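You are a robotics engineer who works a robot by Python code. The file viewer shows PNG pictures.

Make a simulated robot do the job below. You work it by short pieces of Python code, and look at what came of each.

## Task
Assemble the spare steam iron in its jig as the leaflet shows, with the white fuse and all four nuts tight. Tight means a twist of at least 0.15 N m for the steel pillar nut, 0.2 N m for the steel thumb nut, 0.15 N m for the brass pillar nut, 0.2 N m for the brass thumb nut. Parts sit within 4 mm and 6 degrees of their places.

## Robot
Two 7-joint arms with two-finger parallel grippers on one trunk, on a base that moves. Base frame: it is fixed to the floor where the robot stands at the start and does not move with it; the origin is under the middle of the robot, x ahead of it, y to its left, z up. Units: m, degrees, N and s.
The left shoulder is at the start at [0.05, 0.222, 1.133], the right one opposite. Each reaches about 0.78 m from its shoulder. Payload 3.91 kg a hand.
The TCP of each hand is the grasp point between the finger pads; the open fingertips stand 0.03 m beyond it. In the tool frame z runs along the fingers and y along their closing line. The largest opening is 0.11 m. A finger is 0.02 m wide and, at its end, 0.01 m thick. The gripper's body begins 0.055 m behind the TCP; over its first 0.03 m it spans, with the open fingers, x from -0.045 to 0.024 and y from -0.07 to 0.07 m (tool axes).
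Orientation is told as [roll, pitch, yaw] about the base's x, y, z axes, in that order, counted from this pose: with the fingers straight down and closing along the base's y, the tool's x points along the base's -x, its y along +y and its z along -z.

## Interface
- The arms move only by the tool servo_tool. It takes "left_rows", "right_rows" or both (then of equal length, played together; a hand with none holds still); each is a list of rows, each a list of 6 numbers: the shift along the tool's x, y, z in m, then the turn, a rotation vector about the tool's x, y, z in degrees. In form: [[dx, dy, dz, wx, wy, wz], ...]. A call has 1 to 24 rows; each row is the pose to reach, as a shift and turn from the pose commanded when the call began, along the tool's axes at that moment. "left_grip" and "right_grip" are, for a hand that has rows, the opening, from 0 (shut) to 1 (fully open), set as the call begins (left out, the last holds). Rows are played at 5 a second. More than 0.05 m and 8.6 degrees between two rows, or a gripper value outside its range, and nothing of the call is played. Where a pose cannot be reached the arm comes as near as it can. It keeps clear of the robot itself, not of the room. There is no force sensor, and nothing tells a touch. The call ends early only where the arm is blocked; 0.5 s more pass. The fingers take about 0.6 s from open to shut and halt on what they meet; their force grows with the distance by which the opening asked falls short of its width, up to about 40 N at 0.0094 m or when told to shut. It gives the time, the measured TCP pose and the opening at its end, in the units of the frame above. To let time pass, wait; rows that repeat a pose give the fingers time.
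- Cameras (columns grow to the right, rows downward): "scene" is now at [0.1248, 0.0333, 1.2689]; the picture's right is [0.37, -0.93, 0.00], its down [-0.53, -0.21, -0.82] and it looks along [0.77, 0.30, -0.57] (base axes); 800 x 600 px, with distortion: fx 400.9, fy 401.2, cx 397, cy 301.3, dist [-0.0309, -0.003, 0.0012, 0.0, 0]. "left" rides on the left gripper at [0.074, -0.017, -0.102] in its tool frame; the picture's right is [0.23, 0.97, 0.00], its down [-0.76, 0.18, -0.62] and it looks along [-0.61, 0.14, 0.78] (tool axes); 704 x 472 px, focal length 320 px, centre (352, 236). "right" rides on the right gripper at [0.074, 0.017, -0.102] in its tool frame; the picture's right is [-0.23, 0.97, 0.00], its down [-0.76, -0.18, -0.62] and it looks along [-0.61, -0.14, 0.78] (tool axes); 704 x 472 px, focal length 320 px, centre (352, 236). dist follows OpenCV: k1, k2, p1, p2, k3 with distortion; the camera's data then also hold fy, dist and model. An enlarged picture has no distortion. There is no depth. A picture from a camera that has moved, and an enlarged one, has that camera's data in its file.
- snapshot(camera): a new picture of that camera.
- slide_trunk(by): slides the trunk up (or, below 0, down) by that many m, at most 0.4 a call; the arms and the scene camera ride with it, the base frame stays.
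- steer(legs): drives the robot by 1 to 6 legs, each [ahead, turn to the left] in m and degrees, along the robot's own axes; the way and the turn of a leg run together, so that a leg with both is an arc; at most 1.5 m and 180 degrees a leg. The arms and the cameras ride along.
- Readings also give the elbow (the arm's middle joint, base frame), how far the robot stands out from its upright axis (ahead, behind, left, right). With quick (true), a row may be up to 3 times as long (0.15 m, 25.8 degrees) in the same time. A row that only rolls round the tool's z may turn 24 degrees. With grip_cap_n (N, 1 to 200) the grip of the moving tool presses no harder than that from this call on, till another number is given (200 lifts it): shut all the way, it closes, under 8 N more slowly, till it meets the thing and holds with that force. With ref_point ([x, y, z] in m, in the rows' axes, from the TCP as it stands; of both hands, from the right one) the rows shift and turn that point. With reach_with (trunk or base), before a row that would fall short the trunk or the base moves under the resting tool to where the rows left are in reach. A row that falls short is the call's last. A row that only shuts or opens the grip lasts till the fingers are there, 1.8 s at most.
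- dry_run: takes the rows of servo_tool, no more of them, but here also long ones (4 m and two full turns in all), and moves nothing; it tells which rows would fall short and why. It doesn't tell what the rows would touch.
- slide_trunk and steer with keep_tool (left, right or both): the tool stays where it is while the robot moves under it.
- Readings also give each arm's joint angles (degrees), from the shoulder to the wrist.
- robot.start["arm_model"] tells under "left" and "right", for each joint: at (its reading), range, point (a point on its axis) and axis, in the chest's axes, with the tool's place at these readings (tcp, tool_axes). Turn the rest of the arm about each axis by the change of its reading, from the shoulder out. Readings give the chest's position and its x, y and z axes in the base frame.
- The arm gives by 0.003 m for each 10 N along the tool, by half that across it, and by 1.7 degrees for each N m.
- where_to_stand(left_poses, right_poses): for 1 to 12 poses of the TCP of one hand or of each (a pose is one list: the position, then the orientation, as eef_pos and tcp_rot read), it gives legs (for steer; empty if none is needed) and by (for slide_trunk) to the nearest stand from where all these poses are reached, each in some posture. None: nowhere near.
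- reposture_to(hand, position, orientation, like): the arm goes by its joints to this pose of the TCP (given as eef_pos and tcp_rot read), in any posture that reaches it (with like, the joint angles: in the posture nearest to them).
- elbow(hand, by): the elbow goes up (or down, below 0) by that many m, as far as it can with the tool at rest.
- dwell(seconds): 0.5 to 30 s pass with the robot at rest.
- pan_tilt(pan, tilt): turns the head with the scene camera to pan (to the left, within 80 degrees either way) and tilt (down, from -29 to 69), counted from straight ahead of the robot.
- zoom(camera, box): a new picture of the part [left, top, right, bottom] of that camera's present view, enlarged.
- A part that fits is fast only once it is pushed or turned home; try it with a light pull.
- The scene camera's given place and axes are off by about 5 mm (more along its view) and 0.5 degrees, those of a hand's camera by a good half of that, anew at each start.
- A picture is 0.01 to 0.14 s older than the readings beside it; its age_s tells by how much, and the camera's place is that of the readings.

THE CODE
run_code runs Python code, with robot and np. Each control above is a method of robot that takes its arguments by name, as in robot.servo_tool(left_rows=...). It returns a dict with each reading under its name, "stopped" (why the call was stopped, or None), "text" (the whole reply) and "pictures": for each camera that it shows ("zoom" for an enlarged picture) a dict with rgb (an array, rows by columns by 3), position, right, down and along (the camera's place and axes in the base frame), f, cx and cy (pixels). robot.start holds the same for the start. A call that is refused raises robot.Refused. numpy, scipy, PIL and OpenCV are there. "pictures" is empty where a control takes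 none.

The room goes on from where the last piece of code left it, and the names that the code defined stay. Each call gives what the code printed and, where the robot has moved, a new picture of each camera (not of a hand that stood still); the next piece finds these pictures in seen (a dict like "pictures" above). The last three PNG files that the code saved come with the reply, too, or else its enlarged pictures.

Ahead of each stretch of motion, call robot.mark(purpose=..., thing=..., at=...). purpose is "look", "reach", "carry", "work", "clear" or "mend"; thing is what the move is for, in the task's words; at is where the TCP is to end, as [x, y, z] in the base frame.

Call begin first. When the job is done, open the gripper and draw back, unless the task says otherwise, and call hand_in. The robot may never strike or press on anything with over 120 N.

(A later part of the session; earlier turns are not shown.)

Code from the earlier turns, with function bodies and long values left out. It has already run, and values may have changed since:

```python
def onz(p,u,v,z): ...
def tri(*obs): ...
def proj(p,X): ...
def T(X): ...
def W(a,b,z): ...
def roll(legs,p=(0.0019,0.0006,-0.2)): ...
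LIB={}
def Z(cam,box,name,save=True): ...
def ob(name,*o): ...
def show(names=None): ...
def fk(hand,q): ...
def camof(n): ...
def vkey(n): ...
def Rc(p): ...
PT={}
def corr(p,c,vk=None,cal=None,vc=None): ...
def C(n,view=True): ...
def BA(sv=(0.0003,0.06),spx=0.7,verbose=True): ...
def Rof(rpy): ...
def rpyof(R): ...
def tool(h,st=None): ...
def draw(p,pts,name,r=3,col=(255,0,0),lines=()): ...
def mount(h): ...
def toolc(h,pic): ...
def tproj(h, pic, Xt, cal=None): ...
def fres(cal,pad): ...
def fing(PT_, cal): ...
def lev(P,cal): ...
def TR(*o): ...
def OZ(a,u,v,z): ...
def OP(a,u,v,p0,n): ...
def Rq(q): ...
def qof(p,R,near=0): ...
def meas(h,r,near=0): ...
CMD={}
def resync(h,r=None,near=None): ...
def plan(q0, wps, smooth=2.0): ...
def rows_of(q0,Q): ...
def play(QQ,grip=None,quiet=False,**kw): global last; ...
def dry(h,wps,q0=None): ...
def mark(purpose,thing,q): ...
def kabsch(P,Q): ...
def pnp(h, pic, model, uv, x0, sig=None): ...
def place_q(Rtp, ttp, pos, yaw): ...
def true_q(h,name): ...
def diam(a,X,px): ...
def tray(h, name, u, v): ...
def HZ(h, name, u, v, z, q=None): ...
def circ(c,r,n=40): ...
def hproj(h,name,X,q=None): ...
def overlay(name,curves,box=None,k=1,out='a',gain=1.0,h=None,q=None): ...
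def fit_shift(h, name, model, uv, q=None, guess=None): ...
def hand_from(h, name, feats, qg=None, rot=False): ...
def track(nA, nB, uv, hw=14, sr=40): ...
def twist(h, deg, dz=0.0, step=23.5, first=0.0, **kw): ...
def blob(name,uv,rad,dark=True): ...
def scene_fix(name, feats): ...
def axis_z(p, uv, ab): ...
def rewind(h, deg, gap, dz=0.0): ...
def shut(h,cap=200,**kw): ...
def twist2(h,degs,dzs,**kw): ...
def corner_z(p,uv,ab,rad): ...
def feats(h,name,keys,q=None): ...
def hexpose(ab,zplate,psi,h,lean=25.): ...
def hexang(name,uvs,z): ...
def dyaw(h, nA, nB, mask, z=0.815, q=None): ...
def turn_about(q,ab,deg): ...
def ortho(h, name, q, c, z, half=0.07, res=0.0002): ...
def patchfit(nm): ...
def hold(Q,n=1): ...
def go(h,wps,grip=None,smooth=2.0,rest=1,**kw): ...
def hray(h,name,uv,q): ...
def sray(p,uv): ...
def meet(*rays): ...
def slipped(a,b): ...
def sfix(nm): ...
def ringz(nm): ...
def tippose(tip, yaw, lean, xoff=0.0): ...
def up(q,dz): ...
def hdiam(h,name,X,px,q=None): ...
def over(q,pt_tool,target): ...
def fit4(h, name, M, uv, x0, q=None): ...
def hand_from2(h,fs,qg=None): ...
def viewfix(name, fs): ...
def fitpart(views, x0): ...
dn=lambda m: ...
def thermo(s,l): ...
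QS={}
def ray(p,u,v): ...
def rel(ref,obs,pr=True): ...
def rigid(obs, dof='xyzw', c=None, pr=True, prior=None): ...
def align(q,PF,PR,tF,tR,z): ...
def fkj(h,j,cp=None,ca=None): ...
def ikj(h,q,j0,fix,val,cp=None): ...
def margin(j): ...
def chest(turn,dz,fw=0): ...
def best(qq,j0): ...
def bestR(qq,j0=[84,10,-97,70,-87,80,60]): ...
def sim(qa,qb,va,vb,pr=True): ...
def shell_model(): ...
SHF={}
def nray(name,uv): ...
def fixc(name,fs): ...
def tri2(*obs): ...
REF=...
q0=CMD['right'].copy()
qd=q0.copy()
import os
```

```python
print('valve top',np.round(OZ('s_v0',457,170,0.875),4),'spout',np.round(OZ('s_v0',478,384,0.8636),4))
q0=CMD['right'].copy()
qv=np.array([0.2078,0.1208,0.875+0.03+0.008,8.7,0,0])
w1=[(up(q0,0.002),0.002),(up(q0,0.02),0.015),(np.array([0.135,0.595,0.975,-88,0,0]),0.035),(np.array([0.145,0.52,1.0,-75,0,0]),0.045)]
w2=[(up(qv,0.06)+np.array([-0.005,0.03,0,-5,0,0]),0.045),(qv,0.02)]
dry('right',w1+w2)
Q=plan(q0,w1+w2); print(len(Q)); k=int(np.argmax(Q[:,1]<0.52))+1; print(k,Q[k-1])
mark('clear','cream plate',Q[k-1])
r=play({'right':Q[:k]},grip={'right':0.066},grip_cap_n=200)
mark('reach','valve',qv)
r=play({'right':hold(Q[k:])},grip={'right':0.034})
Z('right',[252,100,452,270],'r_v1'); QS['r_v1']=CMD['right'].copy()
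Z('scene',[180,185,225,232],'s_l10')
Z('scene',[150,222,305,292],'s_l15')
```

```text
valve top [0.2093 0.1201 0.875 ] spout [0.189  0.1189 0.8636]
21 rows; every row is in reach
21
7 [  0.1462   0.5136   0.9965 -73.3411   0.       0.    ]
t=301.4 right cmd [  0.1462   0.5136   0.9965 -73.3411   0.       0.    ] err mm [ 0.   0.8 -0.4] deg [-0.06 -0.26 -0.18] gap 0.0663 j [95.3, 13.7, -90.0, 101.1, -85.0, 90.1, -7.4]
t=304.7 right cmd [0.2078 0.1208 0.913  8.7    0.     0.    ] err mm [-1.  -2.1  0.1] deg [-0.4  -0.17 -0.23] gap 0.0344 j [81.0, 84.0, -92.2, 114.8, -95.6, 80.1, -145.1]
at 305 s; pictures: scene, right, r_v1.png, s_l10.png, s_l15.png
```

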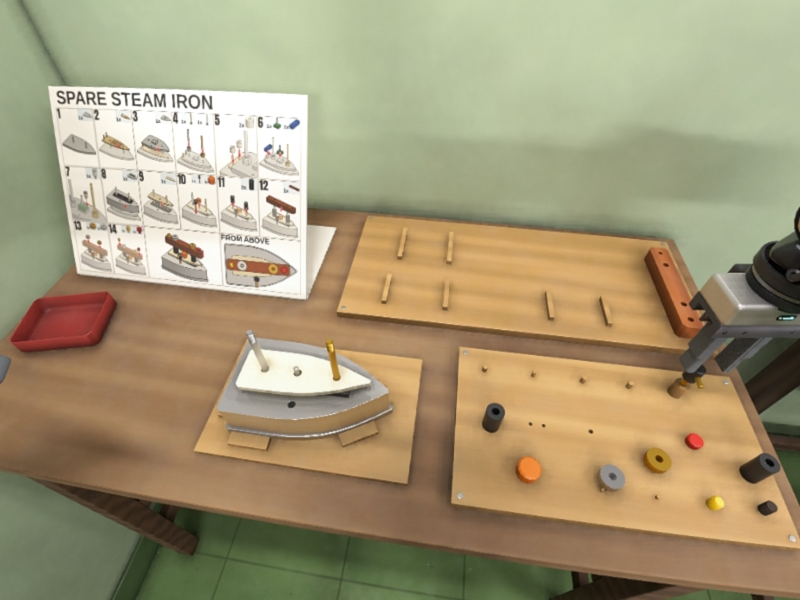

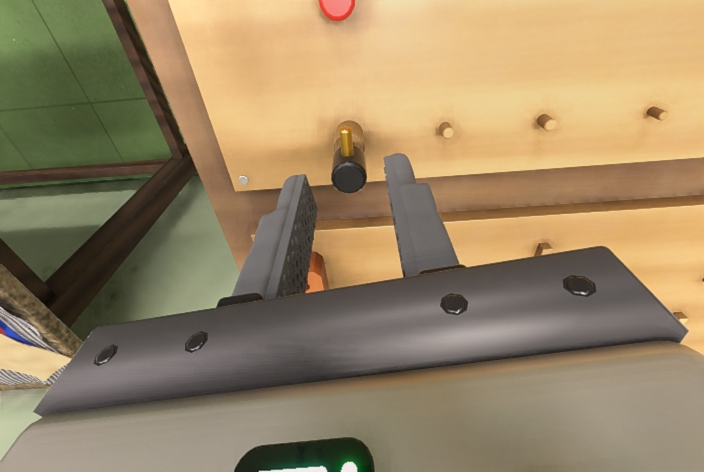

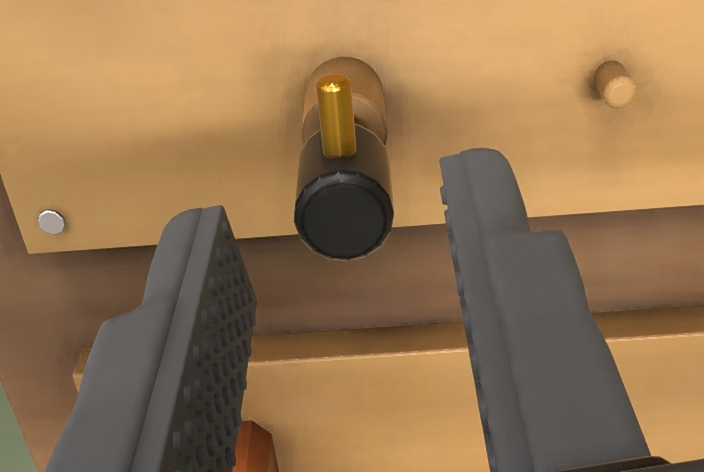

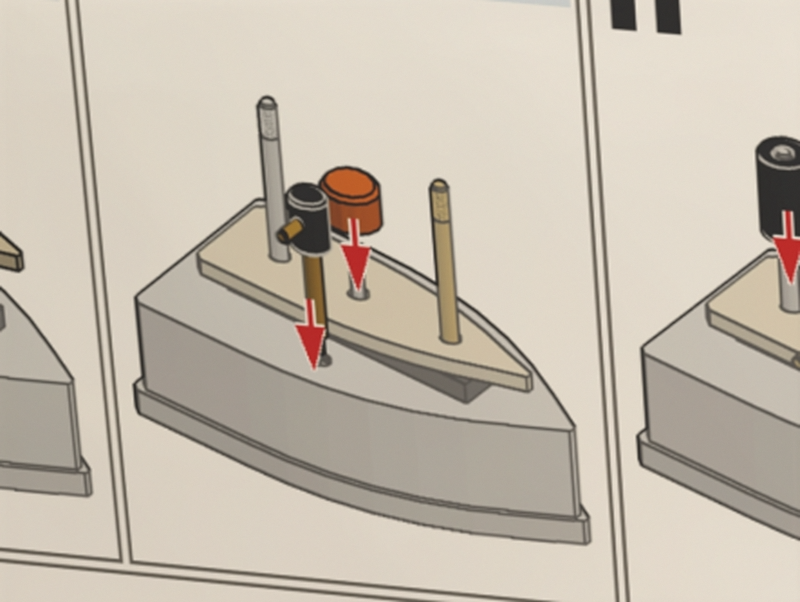

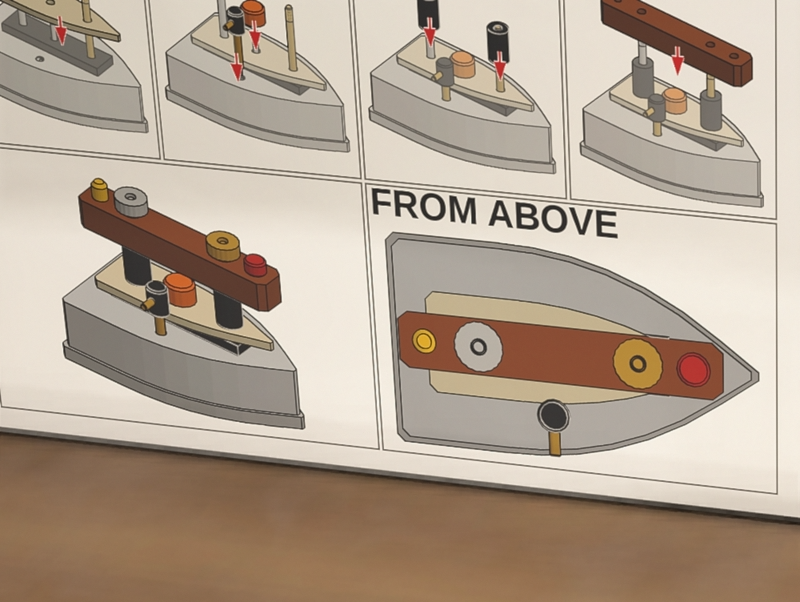

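```python
vt=tri2(('r_v1',(345,220)),('s_v0',(457,170))); print(vt, np.round(HZ('right','r_v1',345,220,0.875),4))
a1=HZ('right','r_v1',333.5,86.5,0.8636); a2=HZ('right','r_v1',339,152,0.8636); print(a1,a2,np.degrees(np.arctan2(*(a2-a1)[1::-1])))
c=HZ('right','r_v1',345,220,0.875); print(np.degrees(np.arctan2(*(c-a1)[1::-1])))
print(tri2(('r_v1',(334,87)),('s_v0',(478,384))))
b1=OZ('s_v0',477,380,0.8636); b2=OZ('s_v0',438,290,0.8636); print(b1,b2,np.degrees(np.arctan2(*(b2-b1)[1::-1])))
print('scr2',np.round(HZ('right','r_v1',50,222,0.8151),4),np.round(T(PT['scr2']),4),'peg',np.round(HZ('right','r_v1',620,92,0.825),4))
print('head d',hdiam('right','r_v1',c,98))
for nm,uv in [('holder top',(272,347)),('holder foot',(180,430)),('head bottom',(345,275))]: print(nm,axis_z(C('s_v0'),uv,(0.2085,0.1205)))
```

```text
(array([0.2086, 0.1211, 0.8763]), 0.0002) [0.2095 0.1211 0.875 ]
[0.1899 0.1206 0.8636] [0.2018 0.1206 0.8636] -0.19869874813322488
1.448085106768672
(array([0.1885, 0.1205, 0.8655]), 0.0008)
[0.1895 0.1188 0.8636] [0.201  0.1189 0.8636] 0.32924552167428833
scr2 [0.2366 0.0444 0.8151] [0.2357 0.0427 0.8151] peg [0.2098 0.1806 0.825 ]
head d 0.01718365587243877
holder top (np.float64(0.8377990285298889), array([0.0003, 0.0003]))
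holder foot (np.float64(0.8178330594784459), array([0.0006, 0.0005]))
head bottom (np.float64(0.8535934565647916), array([0.0004, 0.0004]))
at 305 s; pictures: none, as the robot has not moved
```

```python
qg=np.array([0.2086,0.1211,0.8905,8.7,0,0])
mark('reach','valve',qg)
r=go('right',[(qg,0.009)],grip=0.03,rest=1)
r=shut('right',25)
Z('right',[252,100,452,270],'r_v2'); QS['r_v2']=CMD['right'].copy()
mark('carry','valve',[0.1035,0.5962,0.96])
r=go('right',[(up(qg,0.01),0.008),(up(qg,0.065),0.02)],rest=1)
Z('right',[252,60,452,270],'r_v3'); QS['r_v3']=CMD['right'].copy()
Z('scene',[660,300,780,405],'s_v3')
```

```text
t=306.0 right cmd [0.2086 0.1211 0.8905 8.7    0.     0.    ] err mm [-0.8 -2.2  0.4] deg [-0.4  -0.17 -0.23] gap 0.0301 j [78.4, 82.9, -93.6, 113.6, -97.5, 76.6, -144.8]
t=307.1 right cmd [0.2086 0.1211 0.8905 8.7    0.     0.    ] err mm [-0.8 -2.3  0.5] deg [-0.4  -0.17 -0.23] gap 0.0166 j [78.4, 82.9, -93.6, 113.6, -97.6, 76.6, -144.7]
t=308.8 right cmd [0.2086 0.1211 0.9555 8.7    0.     0.    ] err mm [-1.1 -2.4 -2.1] deg [-0.4  -0.17 -0.23] gap 0.0166 j [83.9, 84.9, -87.0, 115.9, -91.9, 87.3, -145.3]
at 309 s; pictures: scene, right, r_v2.png, r_v3.png, s_v3.png
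```

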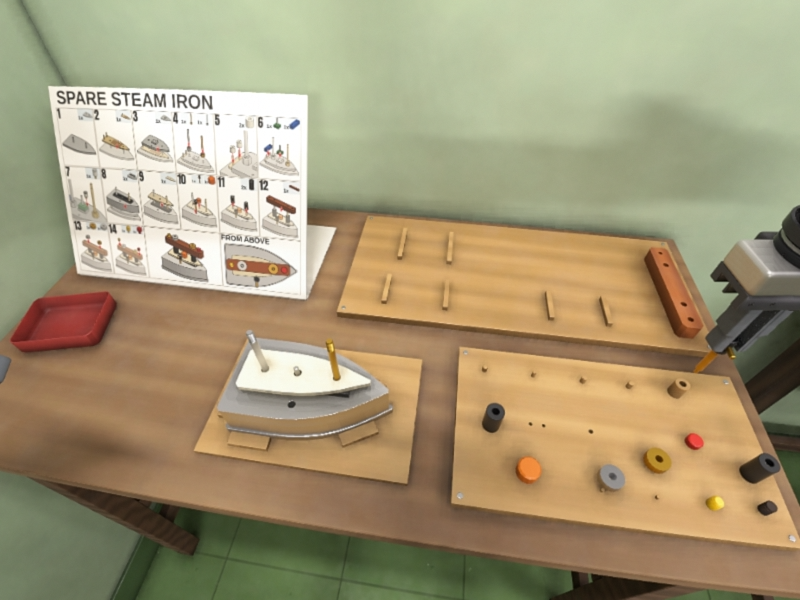

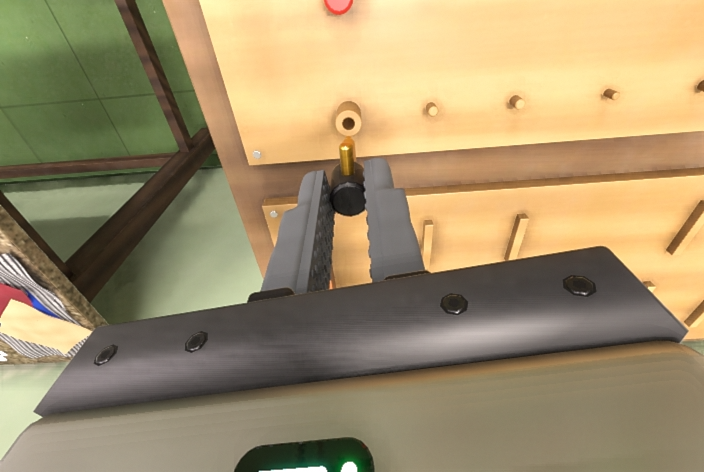

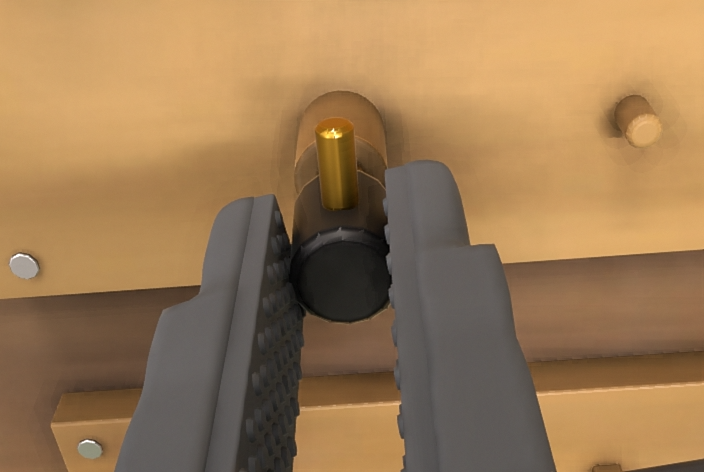

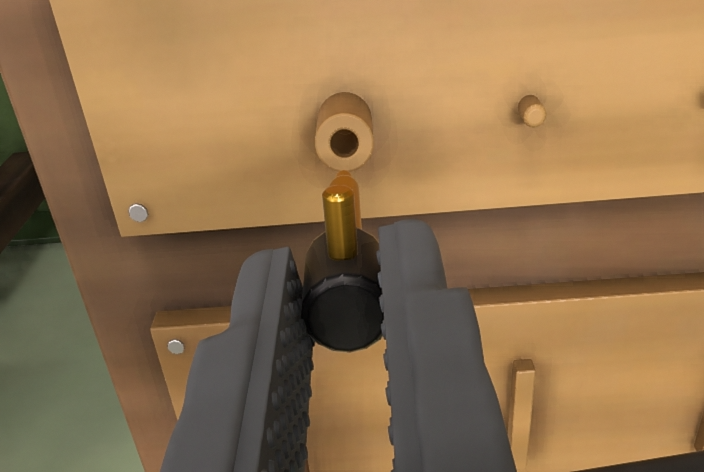

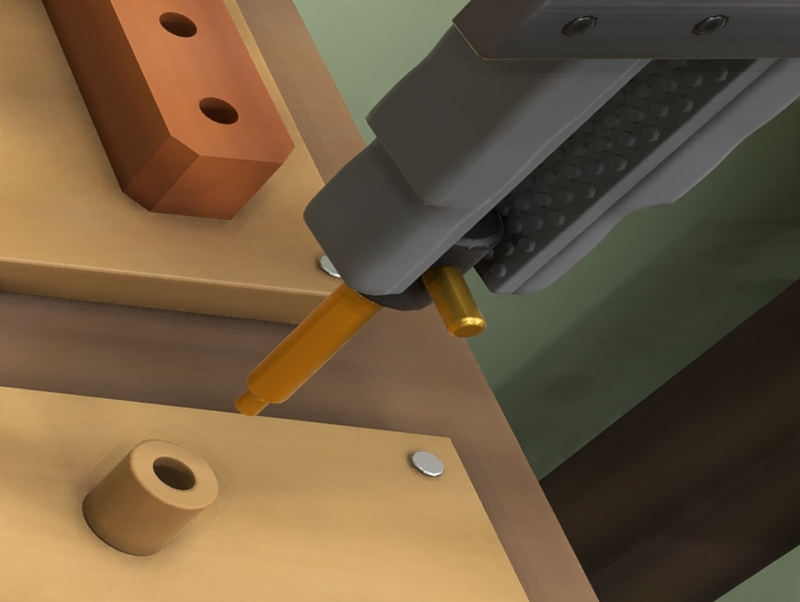

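```python
q=CMD['right'].copy()
for nm,uv in [('tip',(247,405)),('shoulder',(268,384))]: print(nm,axis_z(C('s_v3'),uv,(0.2086,0.1211)))
tip=tri2(('s_v3',(247,405)),('r_v3',(344,180))); print(tip)
ztip=axis_z(C('s_v3'),(247,405),(0.2086,0.1211))[0]; L=q[2]-ztip; print('tip below TCP',L)
qh=np.array([0.1025,0.5966,0.8604+0.006+L,8.7,0,0]); print(qh)
q1=q+np.array([-0.03,0.06,0.03,0,0,0]); q2=np.array([0.085,0.47,qh[2]+0.05,8.7,0,0]); q3=np.array([0.094,0.58,qh[2]+0.04,8.7,0,0])
wps=[(q1,0.04),(q2,0.045),(q3,0.04),(up(qh,0.012),0.02),(qh,0.008)]
Q=plan(q,wps); print(np.round(Q[-10:,:3],3))
dry('right',wps)
```

```text
tip (np.float64(0.8673770837844923), array([-0.0003, -0.0003]))
shoulder (np.float64(0.8755668422215662), array([-0.0002, -0.0002]))
(array([0.21  , 0.1202, 0.8663]), 0.0008)
tip below TCP 0.08812291621550783
[0.1025 0.5966 0.9545 8.7    0.     0.    ]
[[0.11  0.393 0.999]
 [0.097 0.434 1.002]
 [0.089 0.475 1.003]
 [0.089 0.514 1.001]
 [0.092 0.552 0.997]
 [0.096 0.579 0.988]
 [0.1   0.592 0.974]
 [0.102 0.596 0.963]
 [0.102 0.597 0.957]
 [0.102 0.597 0.955]]
17 rows; every row is in reach
at 309 s; pictures: scene
```

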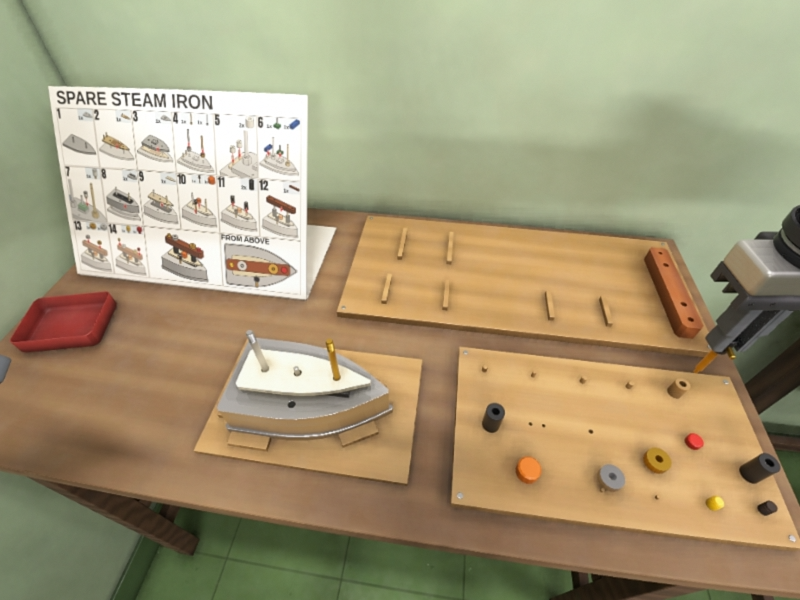

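```python
mark('carry','valve',qh)
r=go('right',wps,rest=1)
Z('right',[302,100,402,180],'r_v4'); QS['r_v4']=CMD['right'].copy()
Z('scene',[240,345,340,420],'s_v4')
Z('left',[130,25,270,125],'l_v4')
```

```text
t=312.5 right cmd [0.1025 0.5966 0.9545 8.7    0.     0.    ] err mm [ 1.3 -2.1  3.2] deg [-0.4  -0.21  0.07] gap 0.0166 j [91.6, -3.1, -93.3, 90.1, -88.7, 86.8, -83.2]
at 313 s; pictures: scene, right, r_v4.png, s_v4.png, l_v4.png
```

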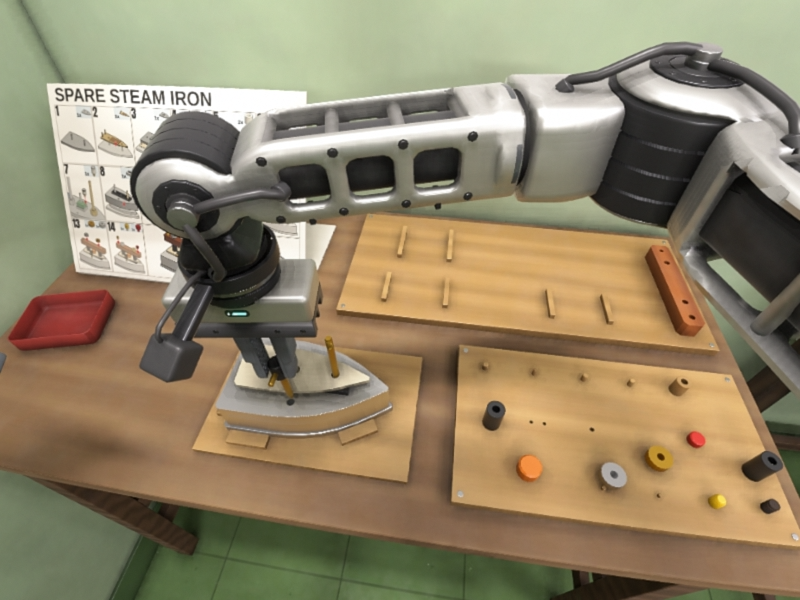

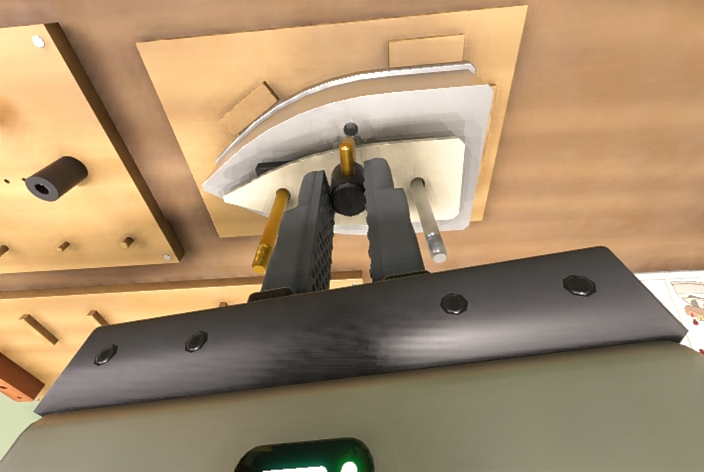

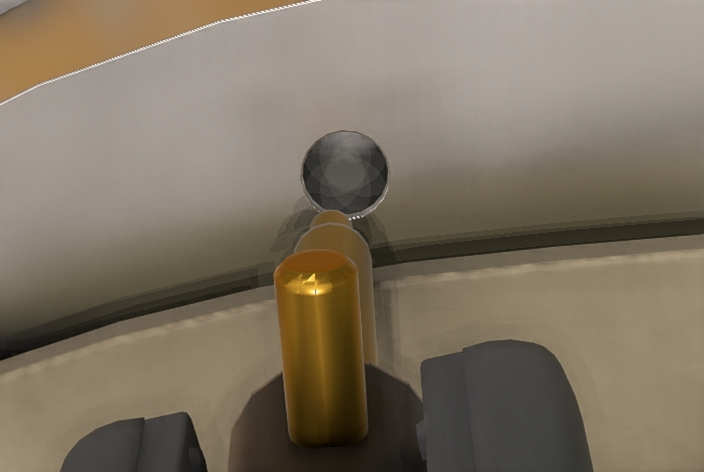

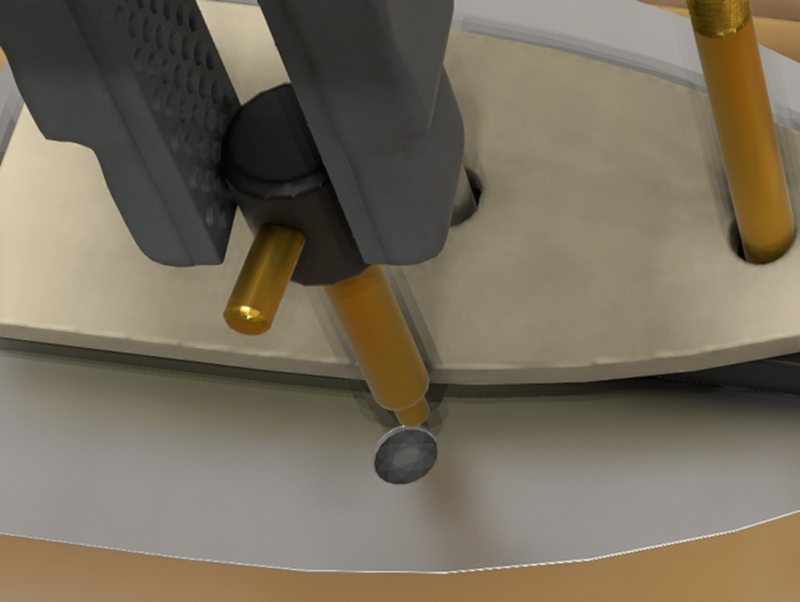

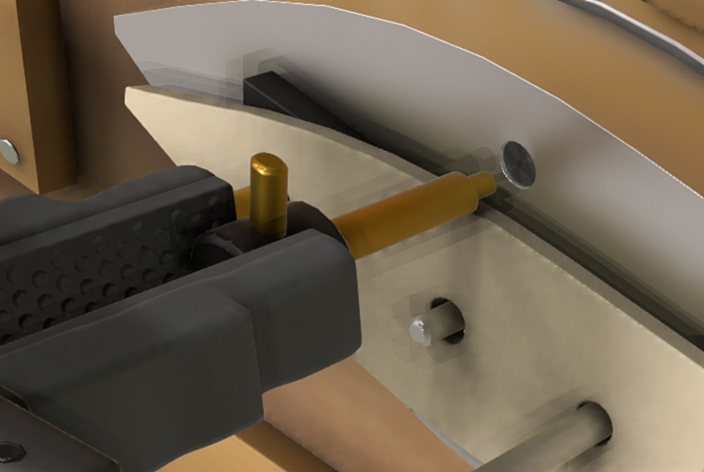

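```python
S=REF['side']
rel(S,[('r_v4',(345,174),(331,229)),('s_v4',(406,455),(413,412)),('l_v4',(517,164),(488,182))])
rel(S,[('r_v4',(345,174),(334,260)),('s_v4',(406,455),(402,385)),('l_v4',(517,164),(467,192))])
Z('right',[302,120,402,230],'r_v5'); QS['r_v5']=CMD['right'].copy()
print(np.round(hproj('right','r_v5',S,CMD['right']),1))
fixc('s_v4',[('side',(406,455))]); fixc('l_v4',[('side',(517,164)),('sp',(421,331))]); fixc('r_v4',[('side',(345,174))]); SHF['r_v5']=SHF['r_v4']
```

```text
rel mm [ 3.1  -1.56  7.16] res [0.14, 0.11, 0.06] shift [3.6, 0.8, 0.2]
rel mm [ 3.42 -1.29 14.18] res [0.08, 0.15, 0.19] shift [3.6, 0.8, 0.2]
[338.1  64.8]
s_v4 shift [ 0.7 -0.   0.3] res [0.02]
l_v4 shift [-0.4  0.7  1.1] res [0.24, 0.25]
r_v4 shift [ 3.  -1.5  1.1] res [0.07]
at 313 s; pictures: r_v5.png
```

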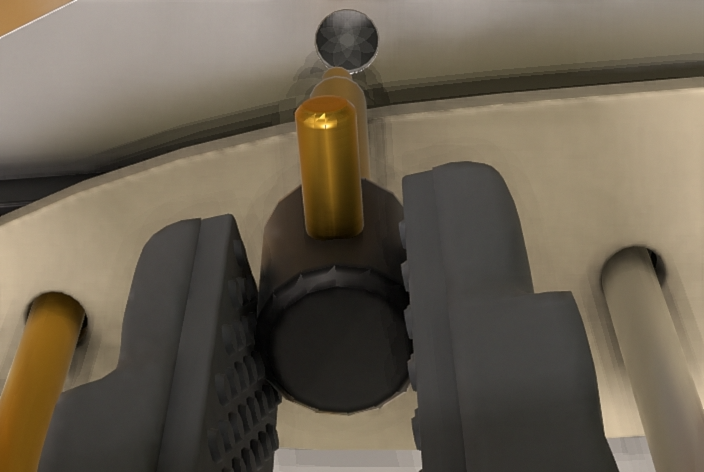

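```python
top=tri2(('r_v5',(338,348)),('s_v4',(281,137))); print('top rel',np.round((top[0]-S)*1e3,1),top[1])
sp1=tri2(('r_v5',(324,117)),('s_v4',(246,320)),('l_v4',(266,160))); print('spout tip rel',np.round((sp1[0]-S)*1e3,1),sp1[1])
zz=sp1[0][2]
def onzn(n,uv,z):
    o,d=nray(n,uv); return o+d*(z-o[2])/d[2]
a1=onzn('r_v5',(326,125),zz);a2=onzn('r_v5',(334.5,228),zz); print(np.degrees(np.arctan2(*(a2-a1)[1::-1])))
a1=onzn('s_v4',(247,317),zz);a2=onzn('s_v4',(281,240),zz); print(np.degrees(np.arctan2(*(a2-a1)[1::-1])))
```

```text
top rel [ 0.3 -0.8 82.2] 0.0001
spout tip rel [-19.3  -0.8  71.2] 0.0006
-0.3776422696481979
-1.9468958546286534
at 313 s; pictures: none, as the robot has not moved
```

```python
def linedir(obs):
    N=[]
    for n,u1,u2 in obs:
        N.append(np.cross(nray(n,u1)[1],nray(n,u2)[1])); N[-1]/=np.linalg.norm(N[-1])
    d=np.linalg.svd(np.array(N))[2][-1]; d=d*np.sign(d[2]); return np.degrees(np.arctan(d[:2]/d[2]))
print(linedir([('l_v4',(344.5,238.5),(466.5,190.5)),('s_v4',(354,276.5),(403.5,391))]))
print(linedir([('l_v4',(344.5,238.5),(488,182)),('s_v4',(281,137),(413,412)),('r_v5',(338,348),(336.5,79))]))
```

```text
[-0.728   0.3281]
[-1.5519  0.9003]
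at 313 s; pictures: none, as the robot has not moved
```

```python
q0=CMD['right'].copy(); q0[0]+=-0.0013; q0[1]+=0.0007; q0[4]=1.3; q0[5]=-0.5
qd=up(q0,-0.0045)
mark('carry','valve',qd)
r=go('right',[(up(q0,-0.001),0.002),(qd,0.003)],rest=1,smooth=0.5)
Z('right',[302,100,402,180],'r_v6'); QS['r_v6']=CMD['right'].copy()
Z('scene',[240,345,340,420],'s_v6')
Z('left',[130,25,270,125],'l_v6')
```

```text
t=313.4 right cmd [ 0.1012  0.5973  0.95    8.7     1.3    -0.5   ] err mm [ 1.  -3.2  6.4] deg [-0.3  -0.17  0.36] gap 0.0166 j [91.0, -3.1, -92.9, 89.4, -87.8, 86.7, -84.0]
at 313 s; pictures: scene, r_v6.png, s_v6.png, l_v6.png
```

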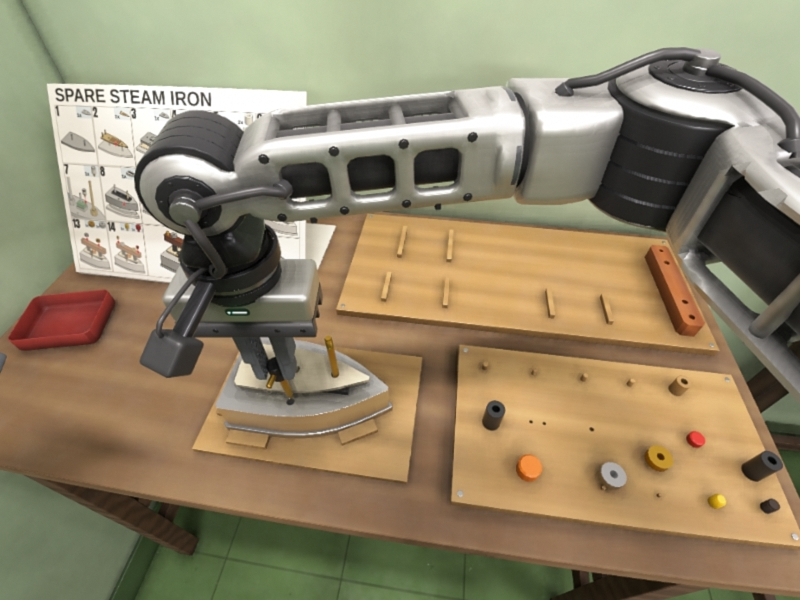

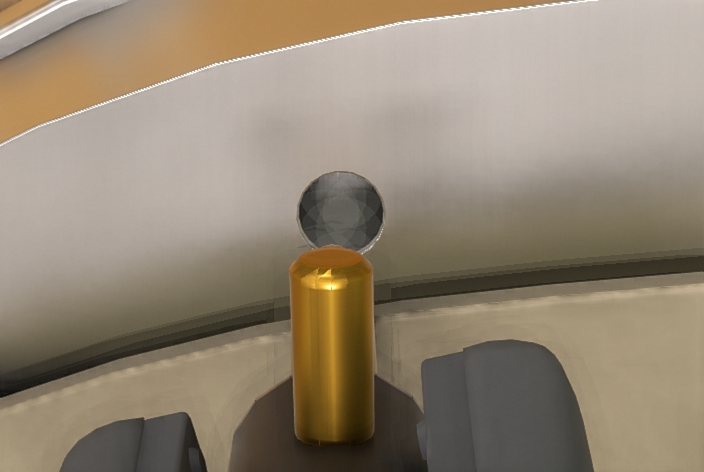

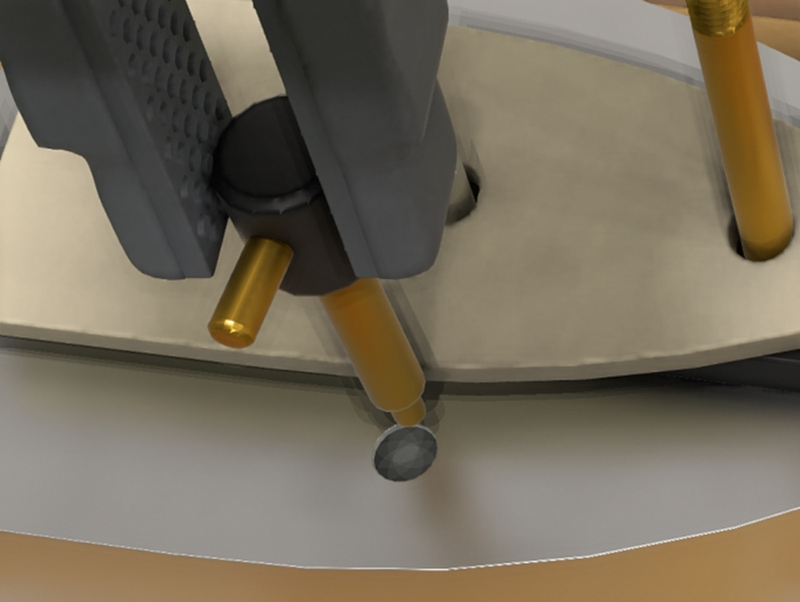

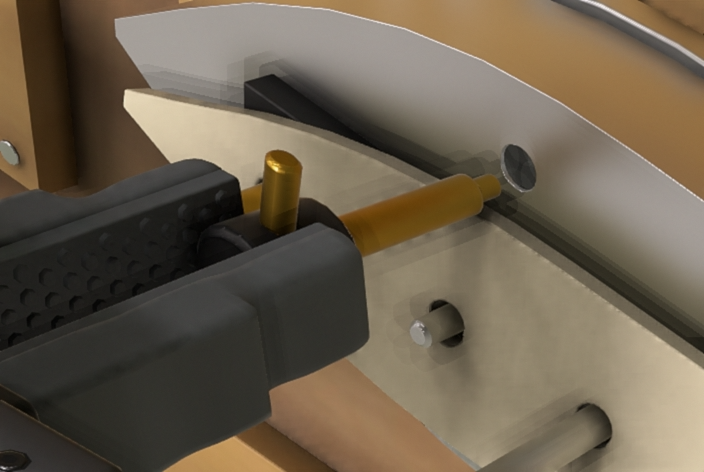

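```python
q0=CMD['right'].copy()
qd=up(q0,0.009); qd[0]-=0.003
mark('mend','valve',qd)
r=go('right',[(up(q0,0.006),0.004),(qd,0.003)],rest=2,smooth=0.5)
Z('right',[302,100,402,230],'r_v7'); QS['r_v7']=CMD['right'].copy()
Z('scene',[240,345,340,420],'s_v7')
Z('left',[130,25,270,125],'l_v7')
```

```text
t=314.7 right cmd [ 0.0982  0.5973  0.959   8.7     1.3    -0.5   ] err mm [ 2.3 -2.2  0.5] deg [-0.41  0.07  0.09] gap 0.0167 j [91.2, -2.8, -92.5, 90.1, -87.6, 86.6, -83.5]
at 315 s; pictures: scene, r_v7.png, s_v7.png, l_v7.png
```

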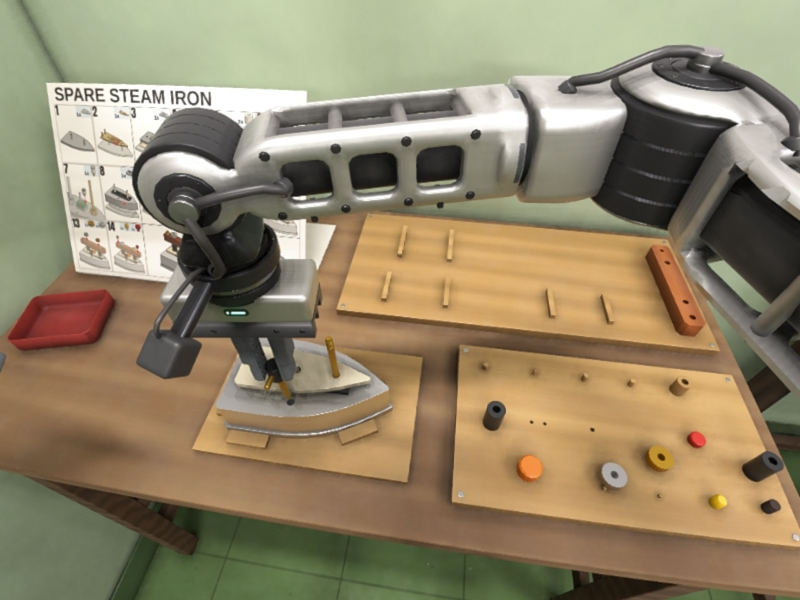

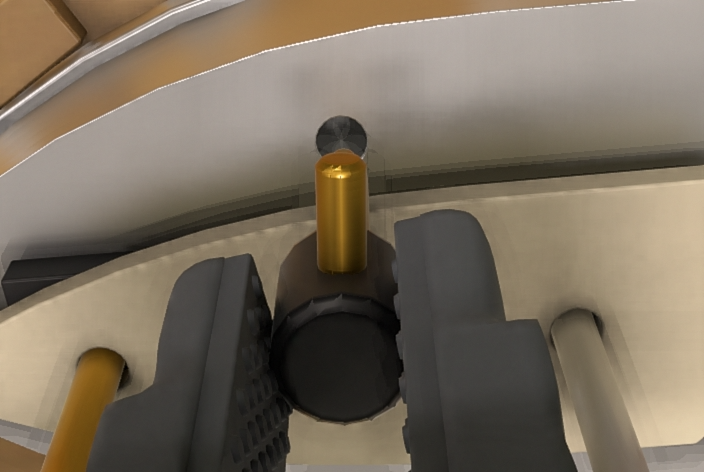

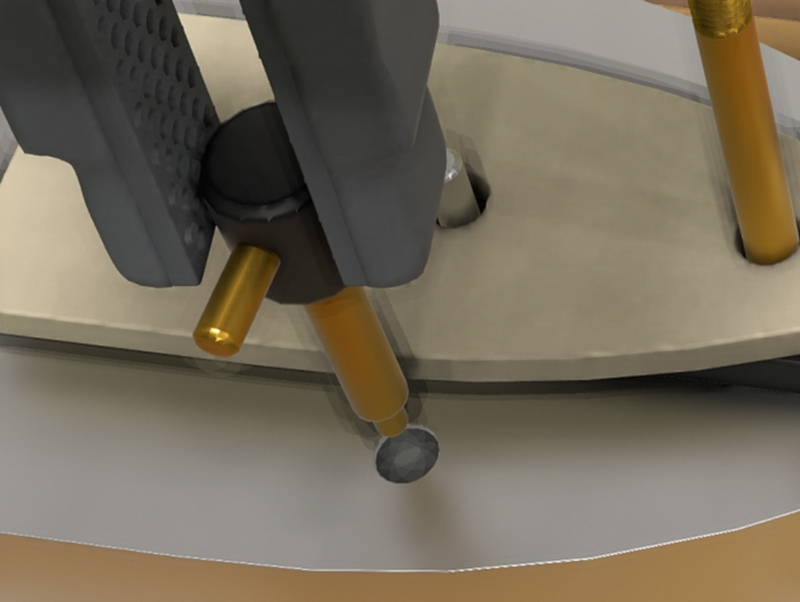

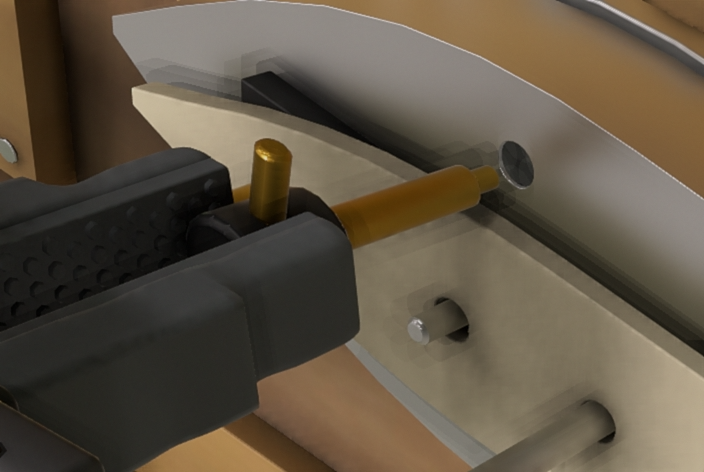

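```python
fixc('s_v7',[('side',(407,454))]); fixc('l_v7',[('side',(516,164)),('sp',(418,329))]); fixc('r_v7',[('side',(342,141))])
tp=tri2(('s_v7',(394,423)),('l_v7',(491,178))); print('tip',np.round((tp[0]-S)*1e3,1),tp[1])
tp=tri2(('s_v7',(382.5,402.5)),('l_v7',(468.5,185.5))); print('shoulder',np.round((tp[0]-S)*1e3,1),tp[1])
top=tri2(('r_v7',(340,362)),('s_v7',(258,155))); print('top rel',np.round((top[0]-S)*1e3,1),top[1])
sp1=tri2(('r_v7',(341,170)),('s_v7',(216,342)),('l_v7',(272,147))); print('spout tip rel',np.round((sp1[0]-S)*1e3,1),sp1[1])
print(linedir([('l_v7',(343.5,228),(468.5,185.5)),('s_v7',(334.5,295.5),(382.5,402.5))]))
zz=sp1[0][2]
a1=onzn('r_v7',(341.5,175),zz);a2=onzn('r_v7',(342.5,262),zz); print(np.degrees(np.arctan2(*(a2-a1)[1::-1])))
# cream plate near edge
for uv in [(400,358),(300,345),(500,360)]: print(np.round((onzn('s_v7',uv,0.876)-S)*1e3,1))
```

```text
s_v7 shift [0.5 0.  0.3] res [0.01]
l_v7 shift [0.4 1.2 1.7] res [0.34, 0.37]
r_v7 shift [ 2.1 -1.5  0.8] res [0.05]
tip [0.7 0.4 8.4] 0.0003
shoulder [ 0.2  0.4 15.6] 0.0005
top rel [-4.6 -0.  84.7] 0.0001
spout tip rel [-23.2   1.6  71.8] 0.0004
[-1.9689 -0.5543]
-3.887596240914637
[ 6.7  0.  15.6]
[ 6.7 14.8 15.6]
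[  8.4 -14.1  15.6]
at 315 s; pictures: none, as the robot has not moved
```

```python
q0=CMD['right'].copy()
tipw=tri2(('s_v7',(394,423)),('l_v7',(491,178)))[0]
VT=Rq(q0).T@(tipw-(q0[:3]+SHF['r_v7'])); print(np.round(VT*1e3,1))
tipc=q0[:3]+Rq(q0)@VT
q1=q0.copy(); q1[3]+=4; q1[4]+=3.5; q1[5]+=0.3
q1[:3]=tipc+np.array([-0.0011,-0.0003,-0.002])-Rq(q1)@VT; print(q1)
mark('mend','valve',q1)
Q=np.array([q0+(q1-q0)*s for s in (0.3,0.7,1,1)])
r=play({'right':Q})
Z('right',[302,100,402,230],'r_v8'); QS['r_v8']=CMD['right'].copy()
Z('scene',[240,345,340,420],'s_v8')
Z('left',[130,25,270,125],'l_v8')
```

```text
[-5.9 -0.9 90.9]
[ 0.1027  0.5971  0.9571 12.7     4.8    -0.2   ]
t=315.7 right cmd [ 0.1027  0.5971  0.9571 12.7     4.8    -0.2   ] err mm [ 1.1 -1.5  0. ] deg [-0.05  0.03  0.16] gap 0.0167 j [89.8, -2.5, -91.8, 87.5, -85.5, 87.1, -90.8]
at 316 s; pictures: scene, right, r_v8.png, s_v8.png, l_v8.png
```

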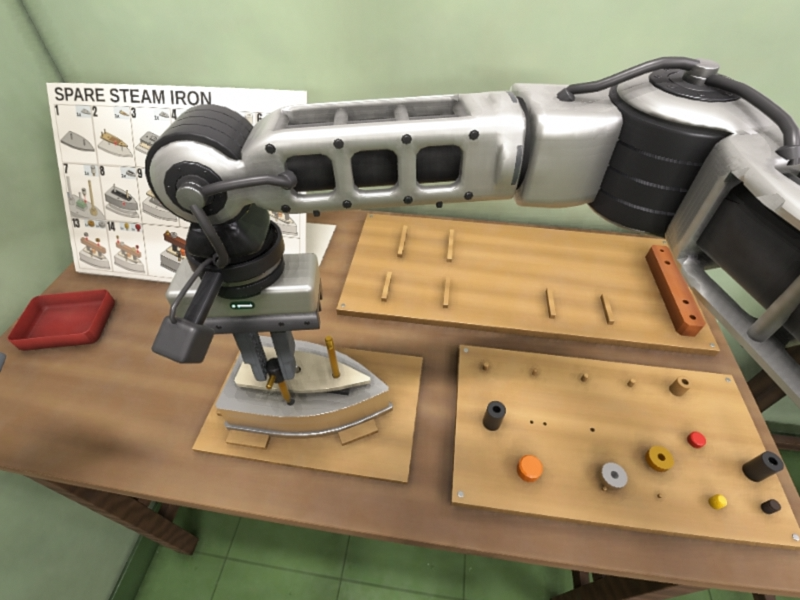

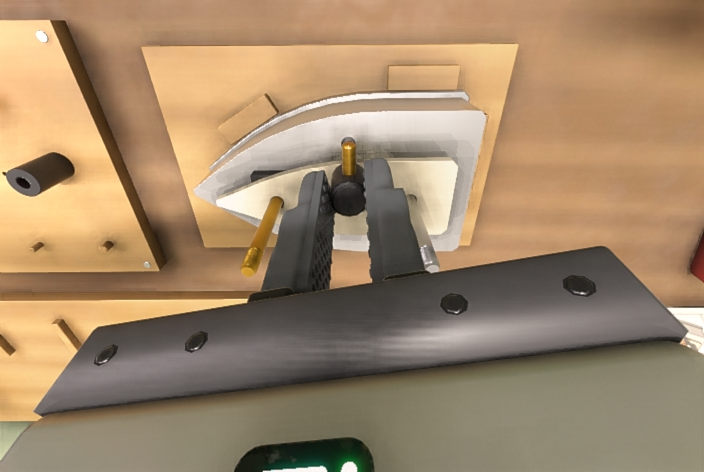

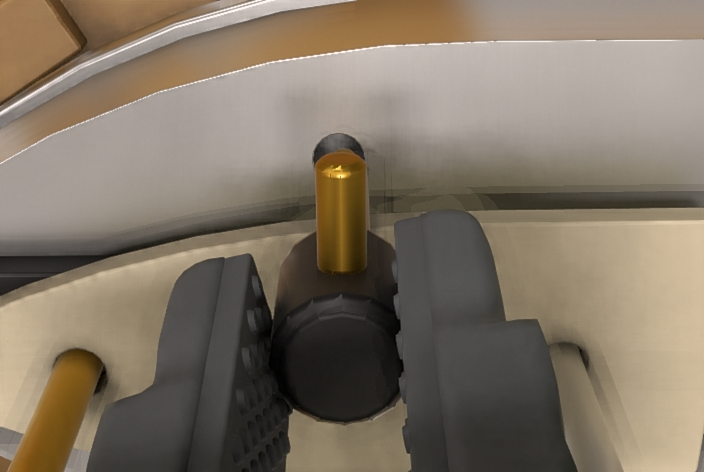

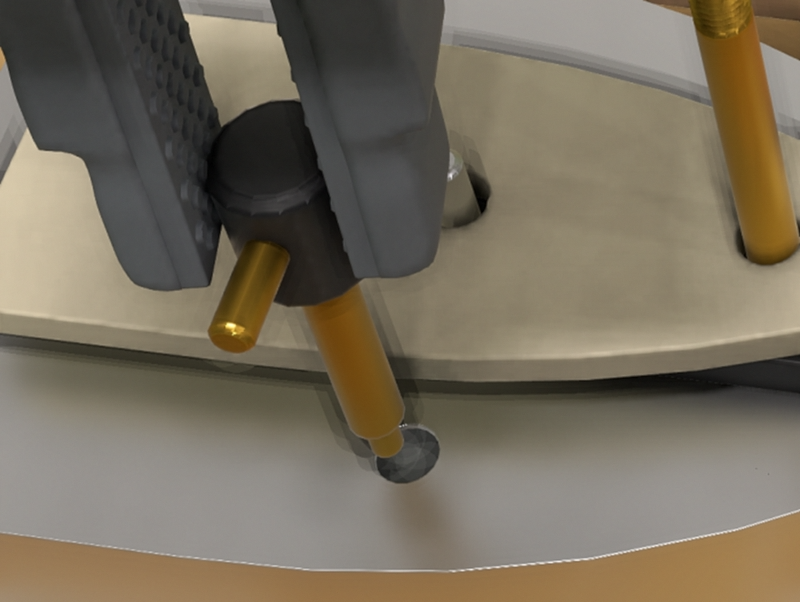

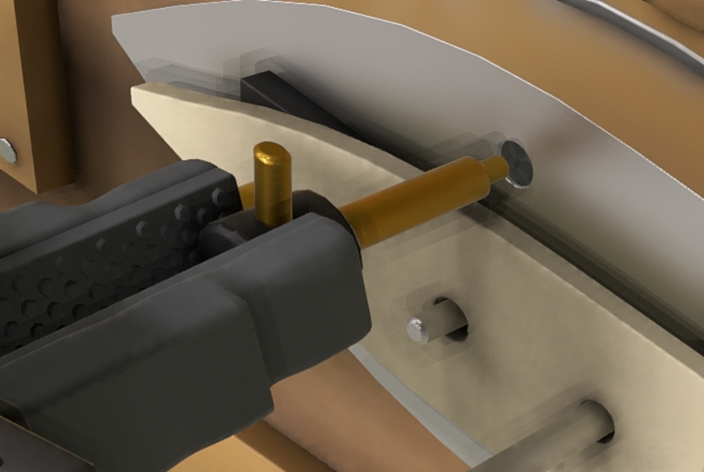

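```python
fixc('s_v8',[('side',(408,454))]); fixc('l_v8',[('side',(515,164)),('sp',(417,329))]); fixc('r_v8',[('side',(338.5,159))])
tp=tri2(('s_v8',(387.5,444)),('l_v8',(500,167))); print('tip',np.round((tp[0]-S)*1e3,1),tp[1])
tp=tri2(('s_v8',(378,418)),('l_v8',(479,176))); print('shoulder',np.round((tp[0]-S)*1e3,1),tp[1])
top=tri2(('r_v8',(340,362)),('s_v8',(268,149))); print('top rel',np.round((top[0]-S)*1e3,1),top[1])
sp1=tri2(('r_v8',(341,170)),('s_v8',(231,338)),('l_v8',(272,149))); print('spout tip rel',np.round((sp1[0]-S)*1e3,1),sp1[1])
print(linedir([('l_v8',(352,227),(479,176)),('s_v8',(332,298),(378,418))]))
zz=sp1[0][2]
a1=onzn('r_v8',(341.5,175),zz);a2=onzn('r_v8',(342.5,262),zz); print(np.degrees(np.arctan2(*(a2-a1)[1::-1])))
```

```text
s_v8 shift [0.5 0.1 0.3] res [0.01]
l_v8 shift [0.3 1.3 1.6] res [0.34, 0.37]
r_v8 shift [ 1.2 -0.5  0.4] res [0.03]
tip [-1.7  1.1  6.5] 0.0003
shoulder [-1.5  1.1 13.3] 0.0002
top rel [-1.7  0.6 81.7] 0.0
spout tip rel [-21.6   0.7  70.4] 0.0007
[ 0.8489 -0.5514]
0.14301900212711563
at 316 s; pictures: none, as the robot has not moved
```

```python
q0=CMD['right'].copy(); q0[0]+=0.0011; q0[1]-=0.0009
qd=up(q0,-0.0115)
mark('carry','valve',qd)
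r=go('right',[(up(q0,-0.003),0.003),(qd,0.004)],rest=1,smooth=0.5)
Z('scene',[240,345,340,420],'s_v9')
Z('left',[130,25,270,125],'l_v9')
```

```text
t=317.0 right cmd [ 0.1038  0.5962  0.9456 12.7     4.8    -0.2   ] err mm [ 1.9 -2.2  0.5] deg [-0.14 -0.17  0.11] gap 0.0167 j [88.8, -2.3, -92.8, 87.4, -86.5, 86.1, -91.0]
at 317 s; pictures: scene, right, s_v9.png, l_v9.png
```

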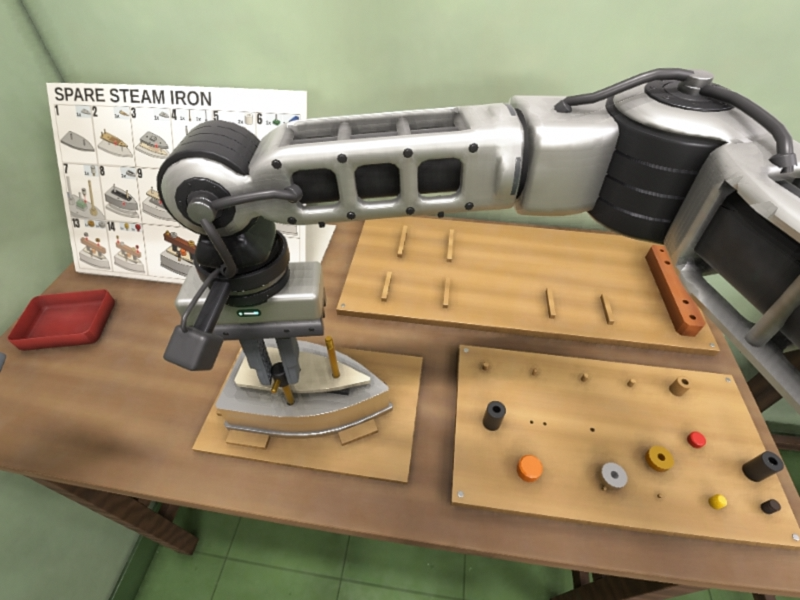

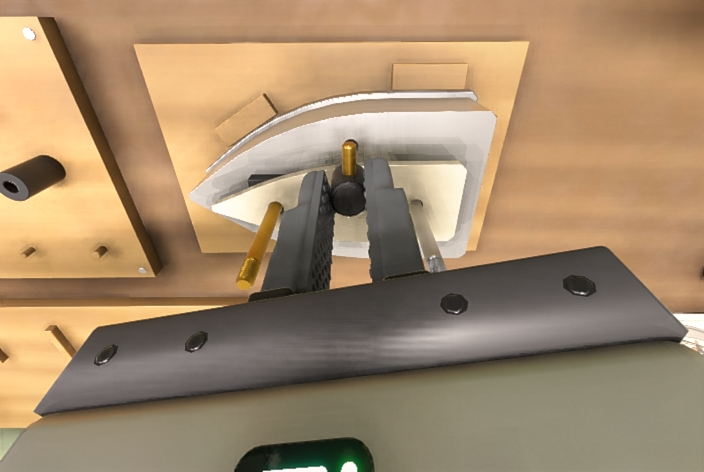

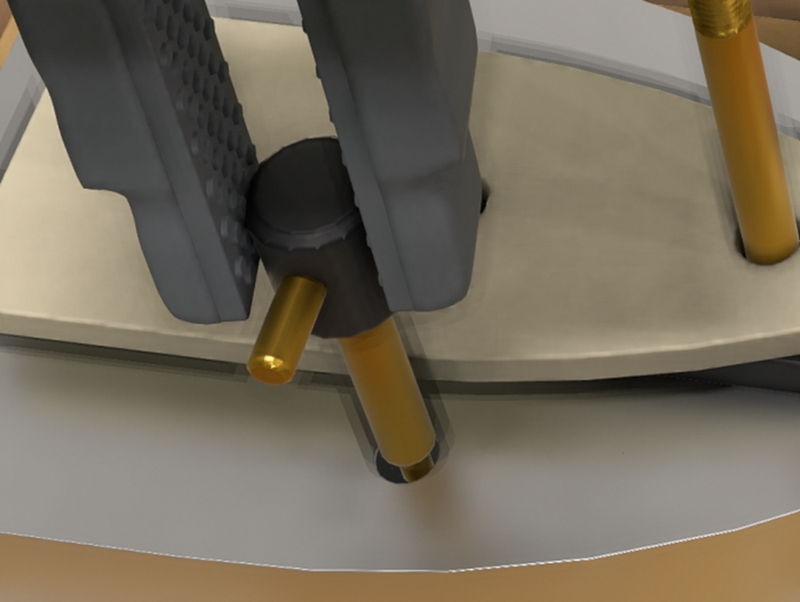

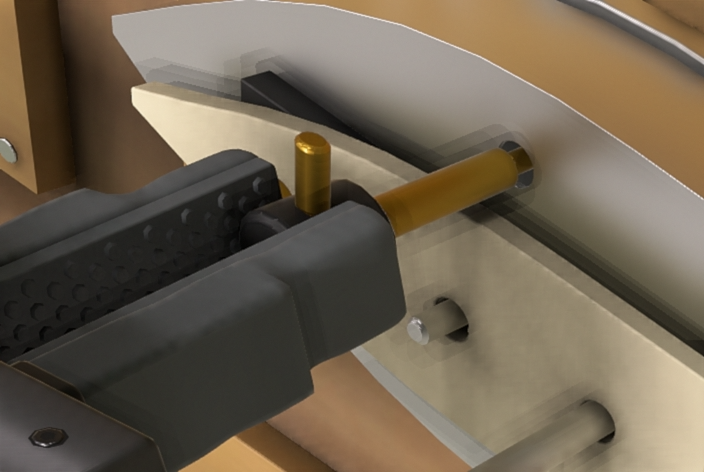

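```python
fixc('s_v9',[('side',(408,454))]); fixc('l_v9',[('side',(515,165)),('sp',(417,330))])
tp=tri2(('s_v9',(409,443)),('l_v9',(505,169.5))); print('shoulder',np.round((tp[0]-S)*1e3,1),tp[1])
sp1=tri2(('s_v9',(270,369)),('l_v9',(312,140))); print('spout tip rel',np.round((sp1[0]-S)*1e3,1),sp1[1])
```

```text
s_v9 shift [0.5 0.2 0.3] res [0.01]
l_v9 shift [0.1 1.2 1.5] res [0.34, 0.36]
shoulder [ 0.7 -0.4  2.5] 0.0003
spout tip rel [-20.   -0.9  59.3] 0.0002
at 317 s; pictures: none, as the robot has not moved
```

```python
q0=CMD['right'].copy(); q0[0]-=0.0006; q0[1]+=0.0003
qd=up(q0,-0.0165)
mark('carry','valve',qd)
r=go('right',[(up(q0,-0.001),0.002),(up(q0,-0.005),0.003),(qd,0.005)],rest=1,smooth=0.5)
Z('scene',[240,345,340,420],'s_v10')
Z('left',[130,25,270,125],'l_v10')
```

```text
t=318.8 right cmd [ 0.1032  0.5965  0.9291 12.7     4.8    -0.2   ] err mm [ 1.3 -2.7 -0.6] deg [-0.14 -0.17  0.11] gap 0.0167 j [87.2, -2.6, -94.3, 87.2, -88.1, 84.6, -91.0]
at 319 s; pictures: scene, right, s_v10.png, l_v10.png
```

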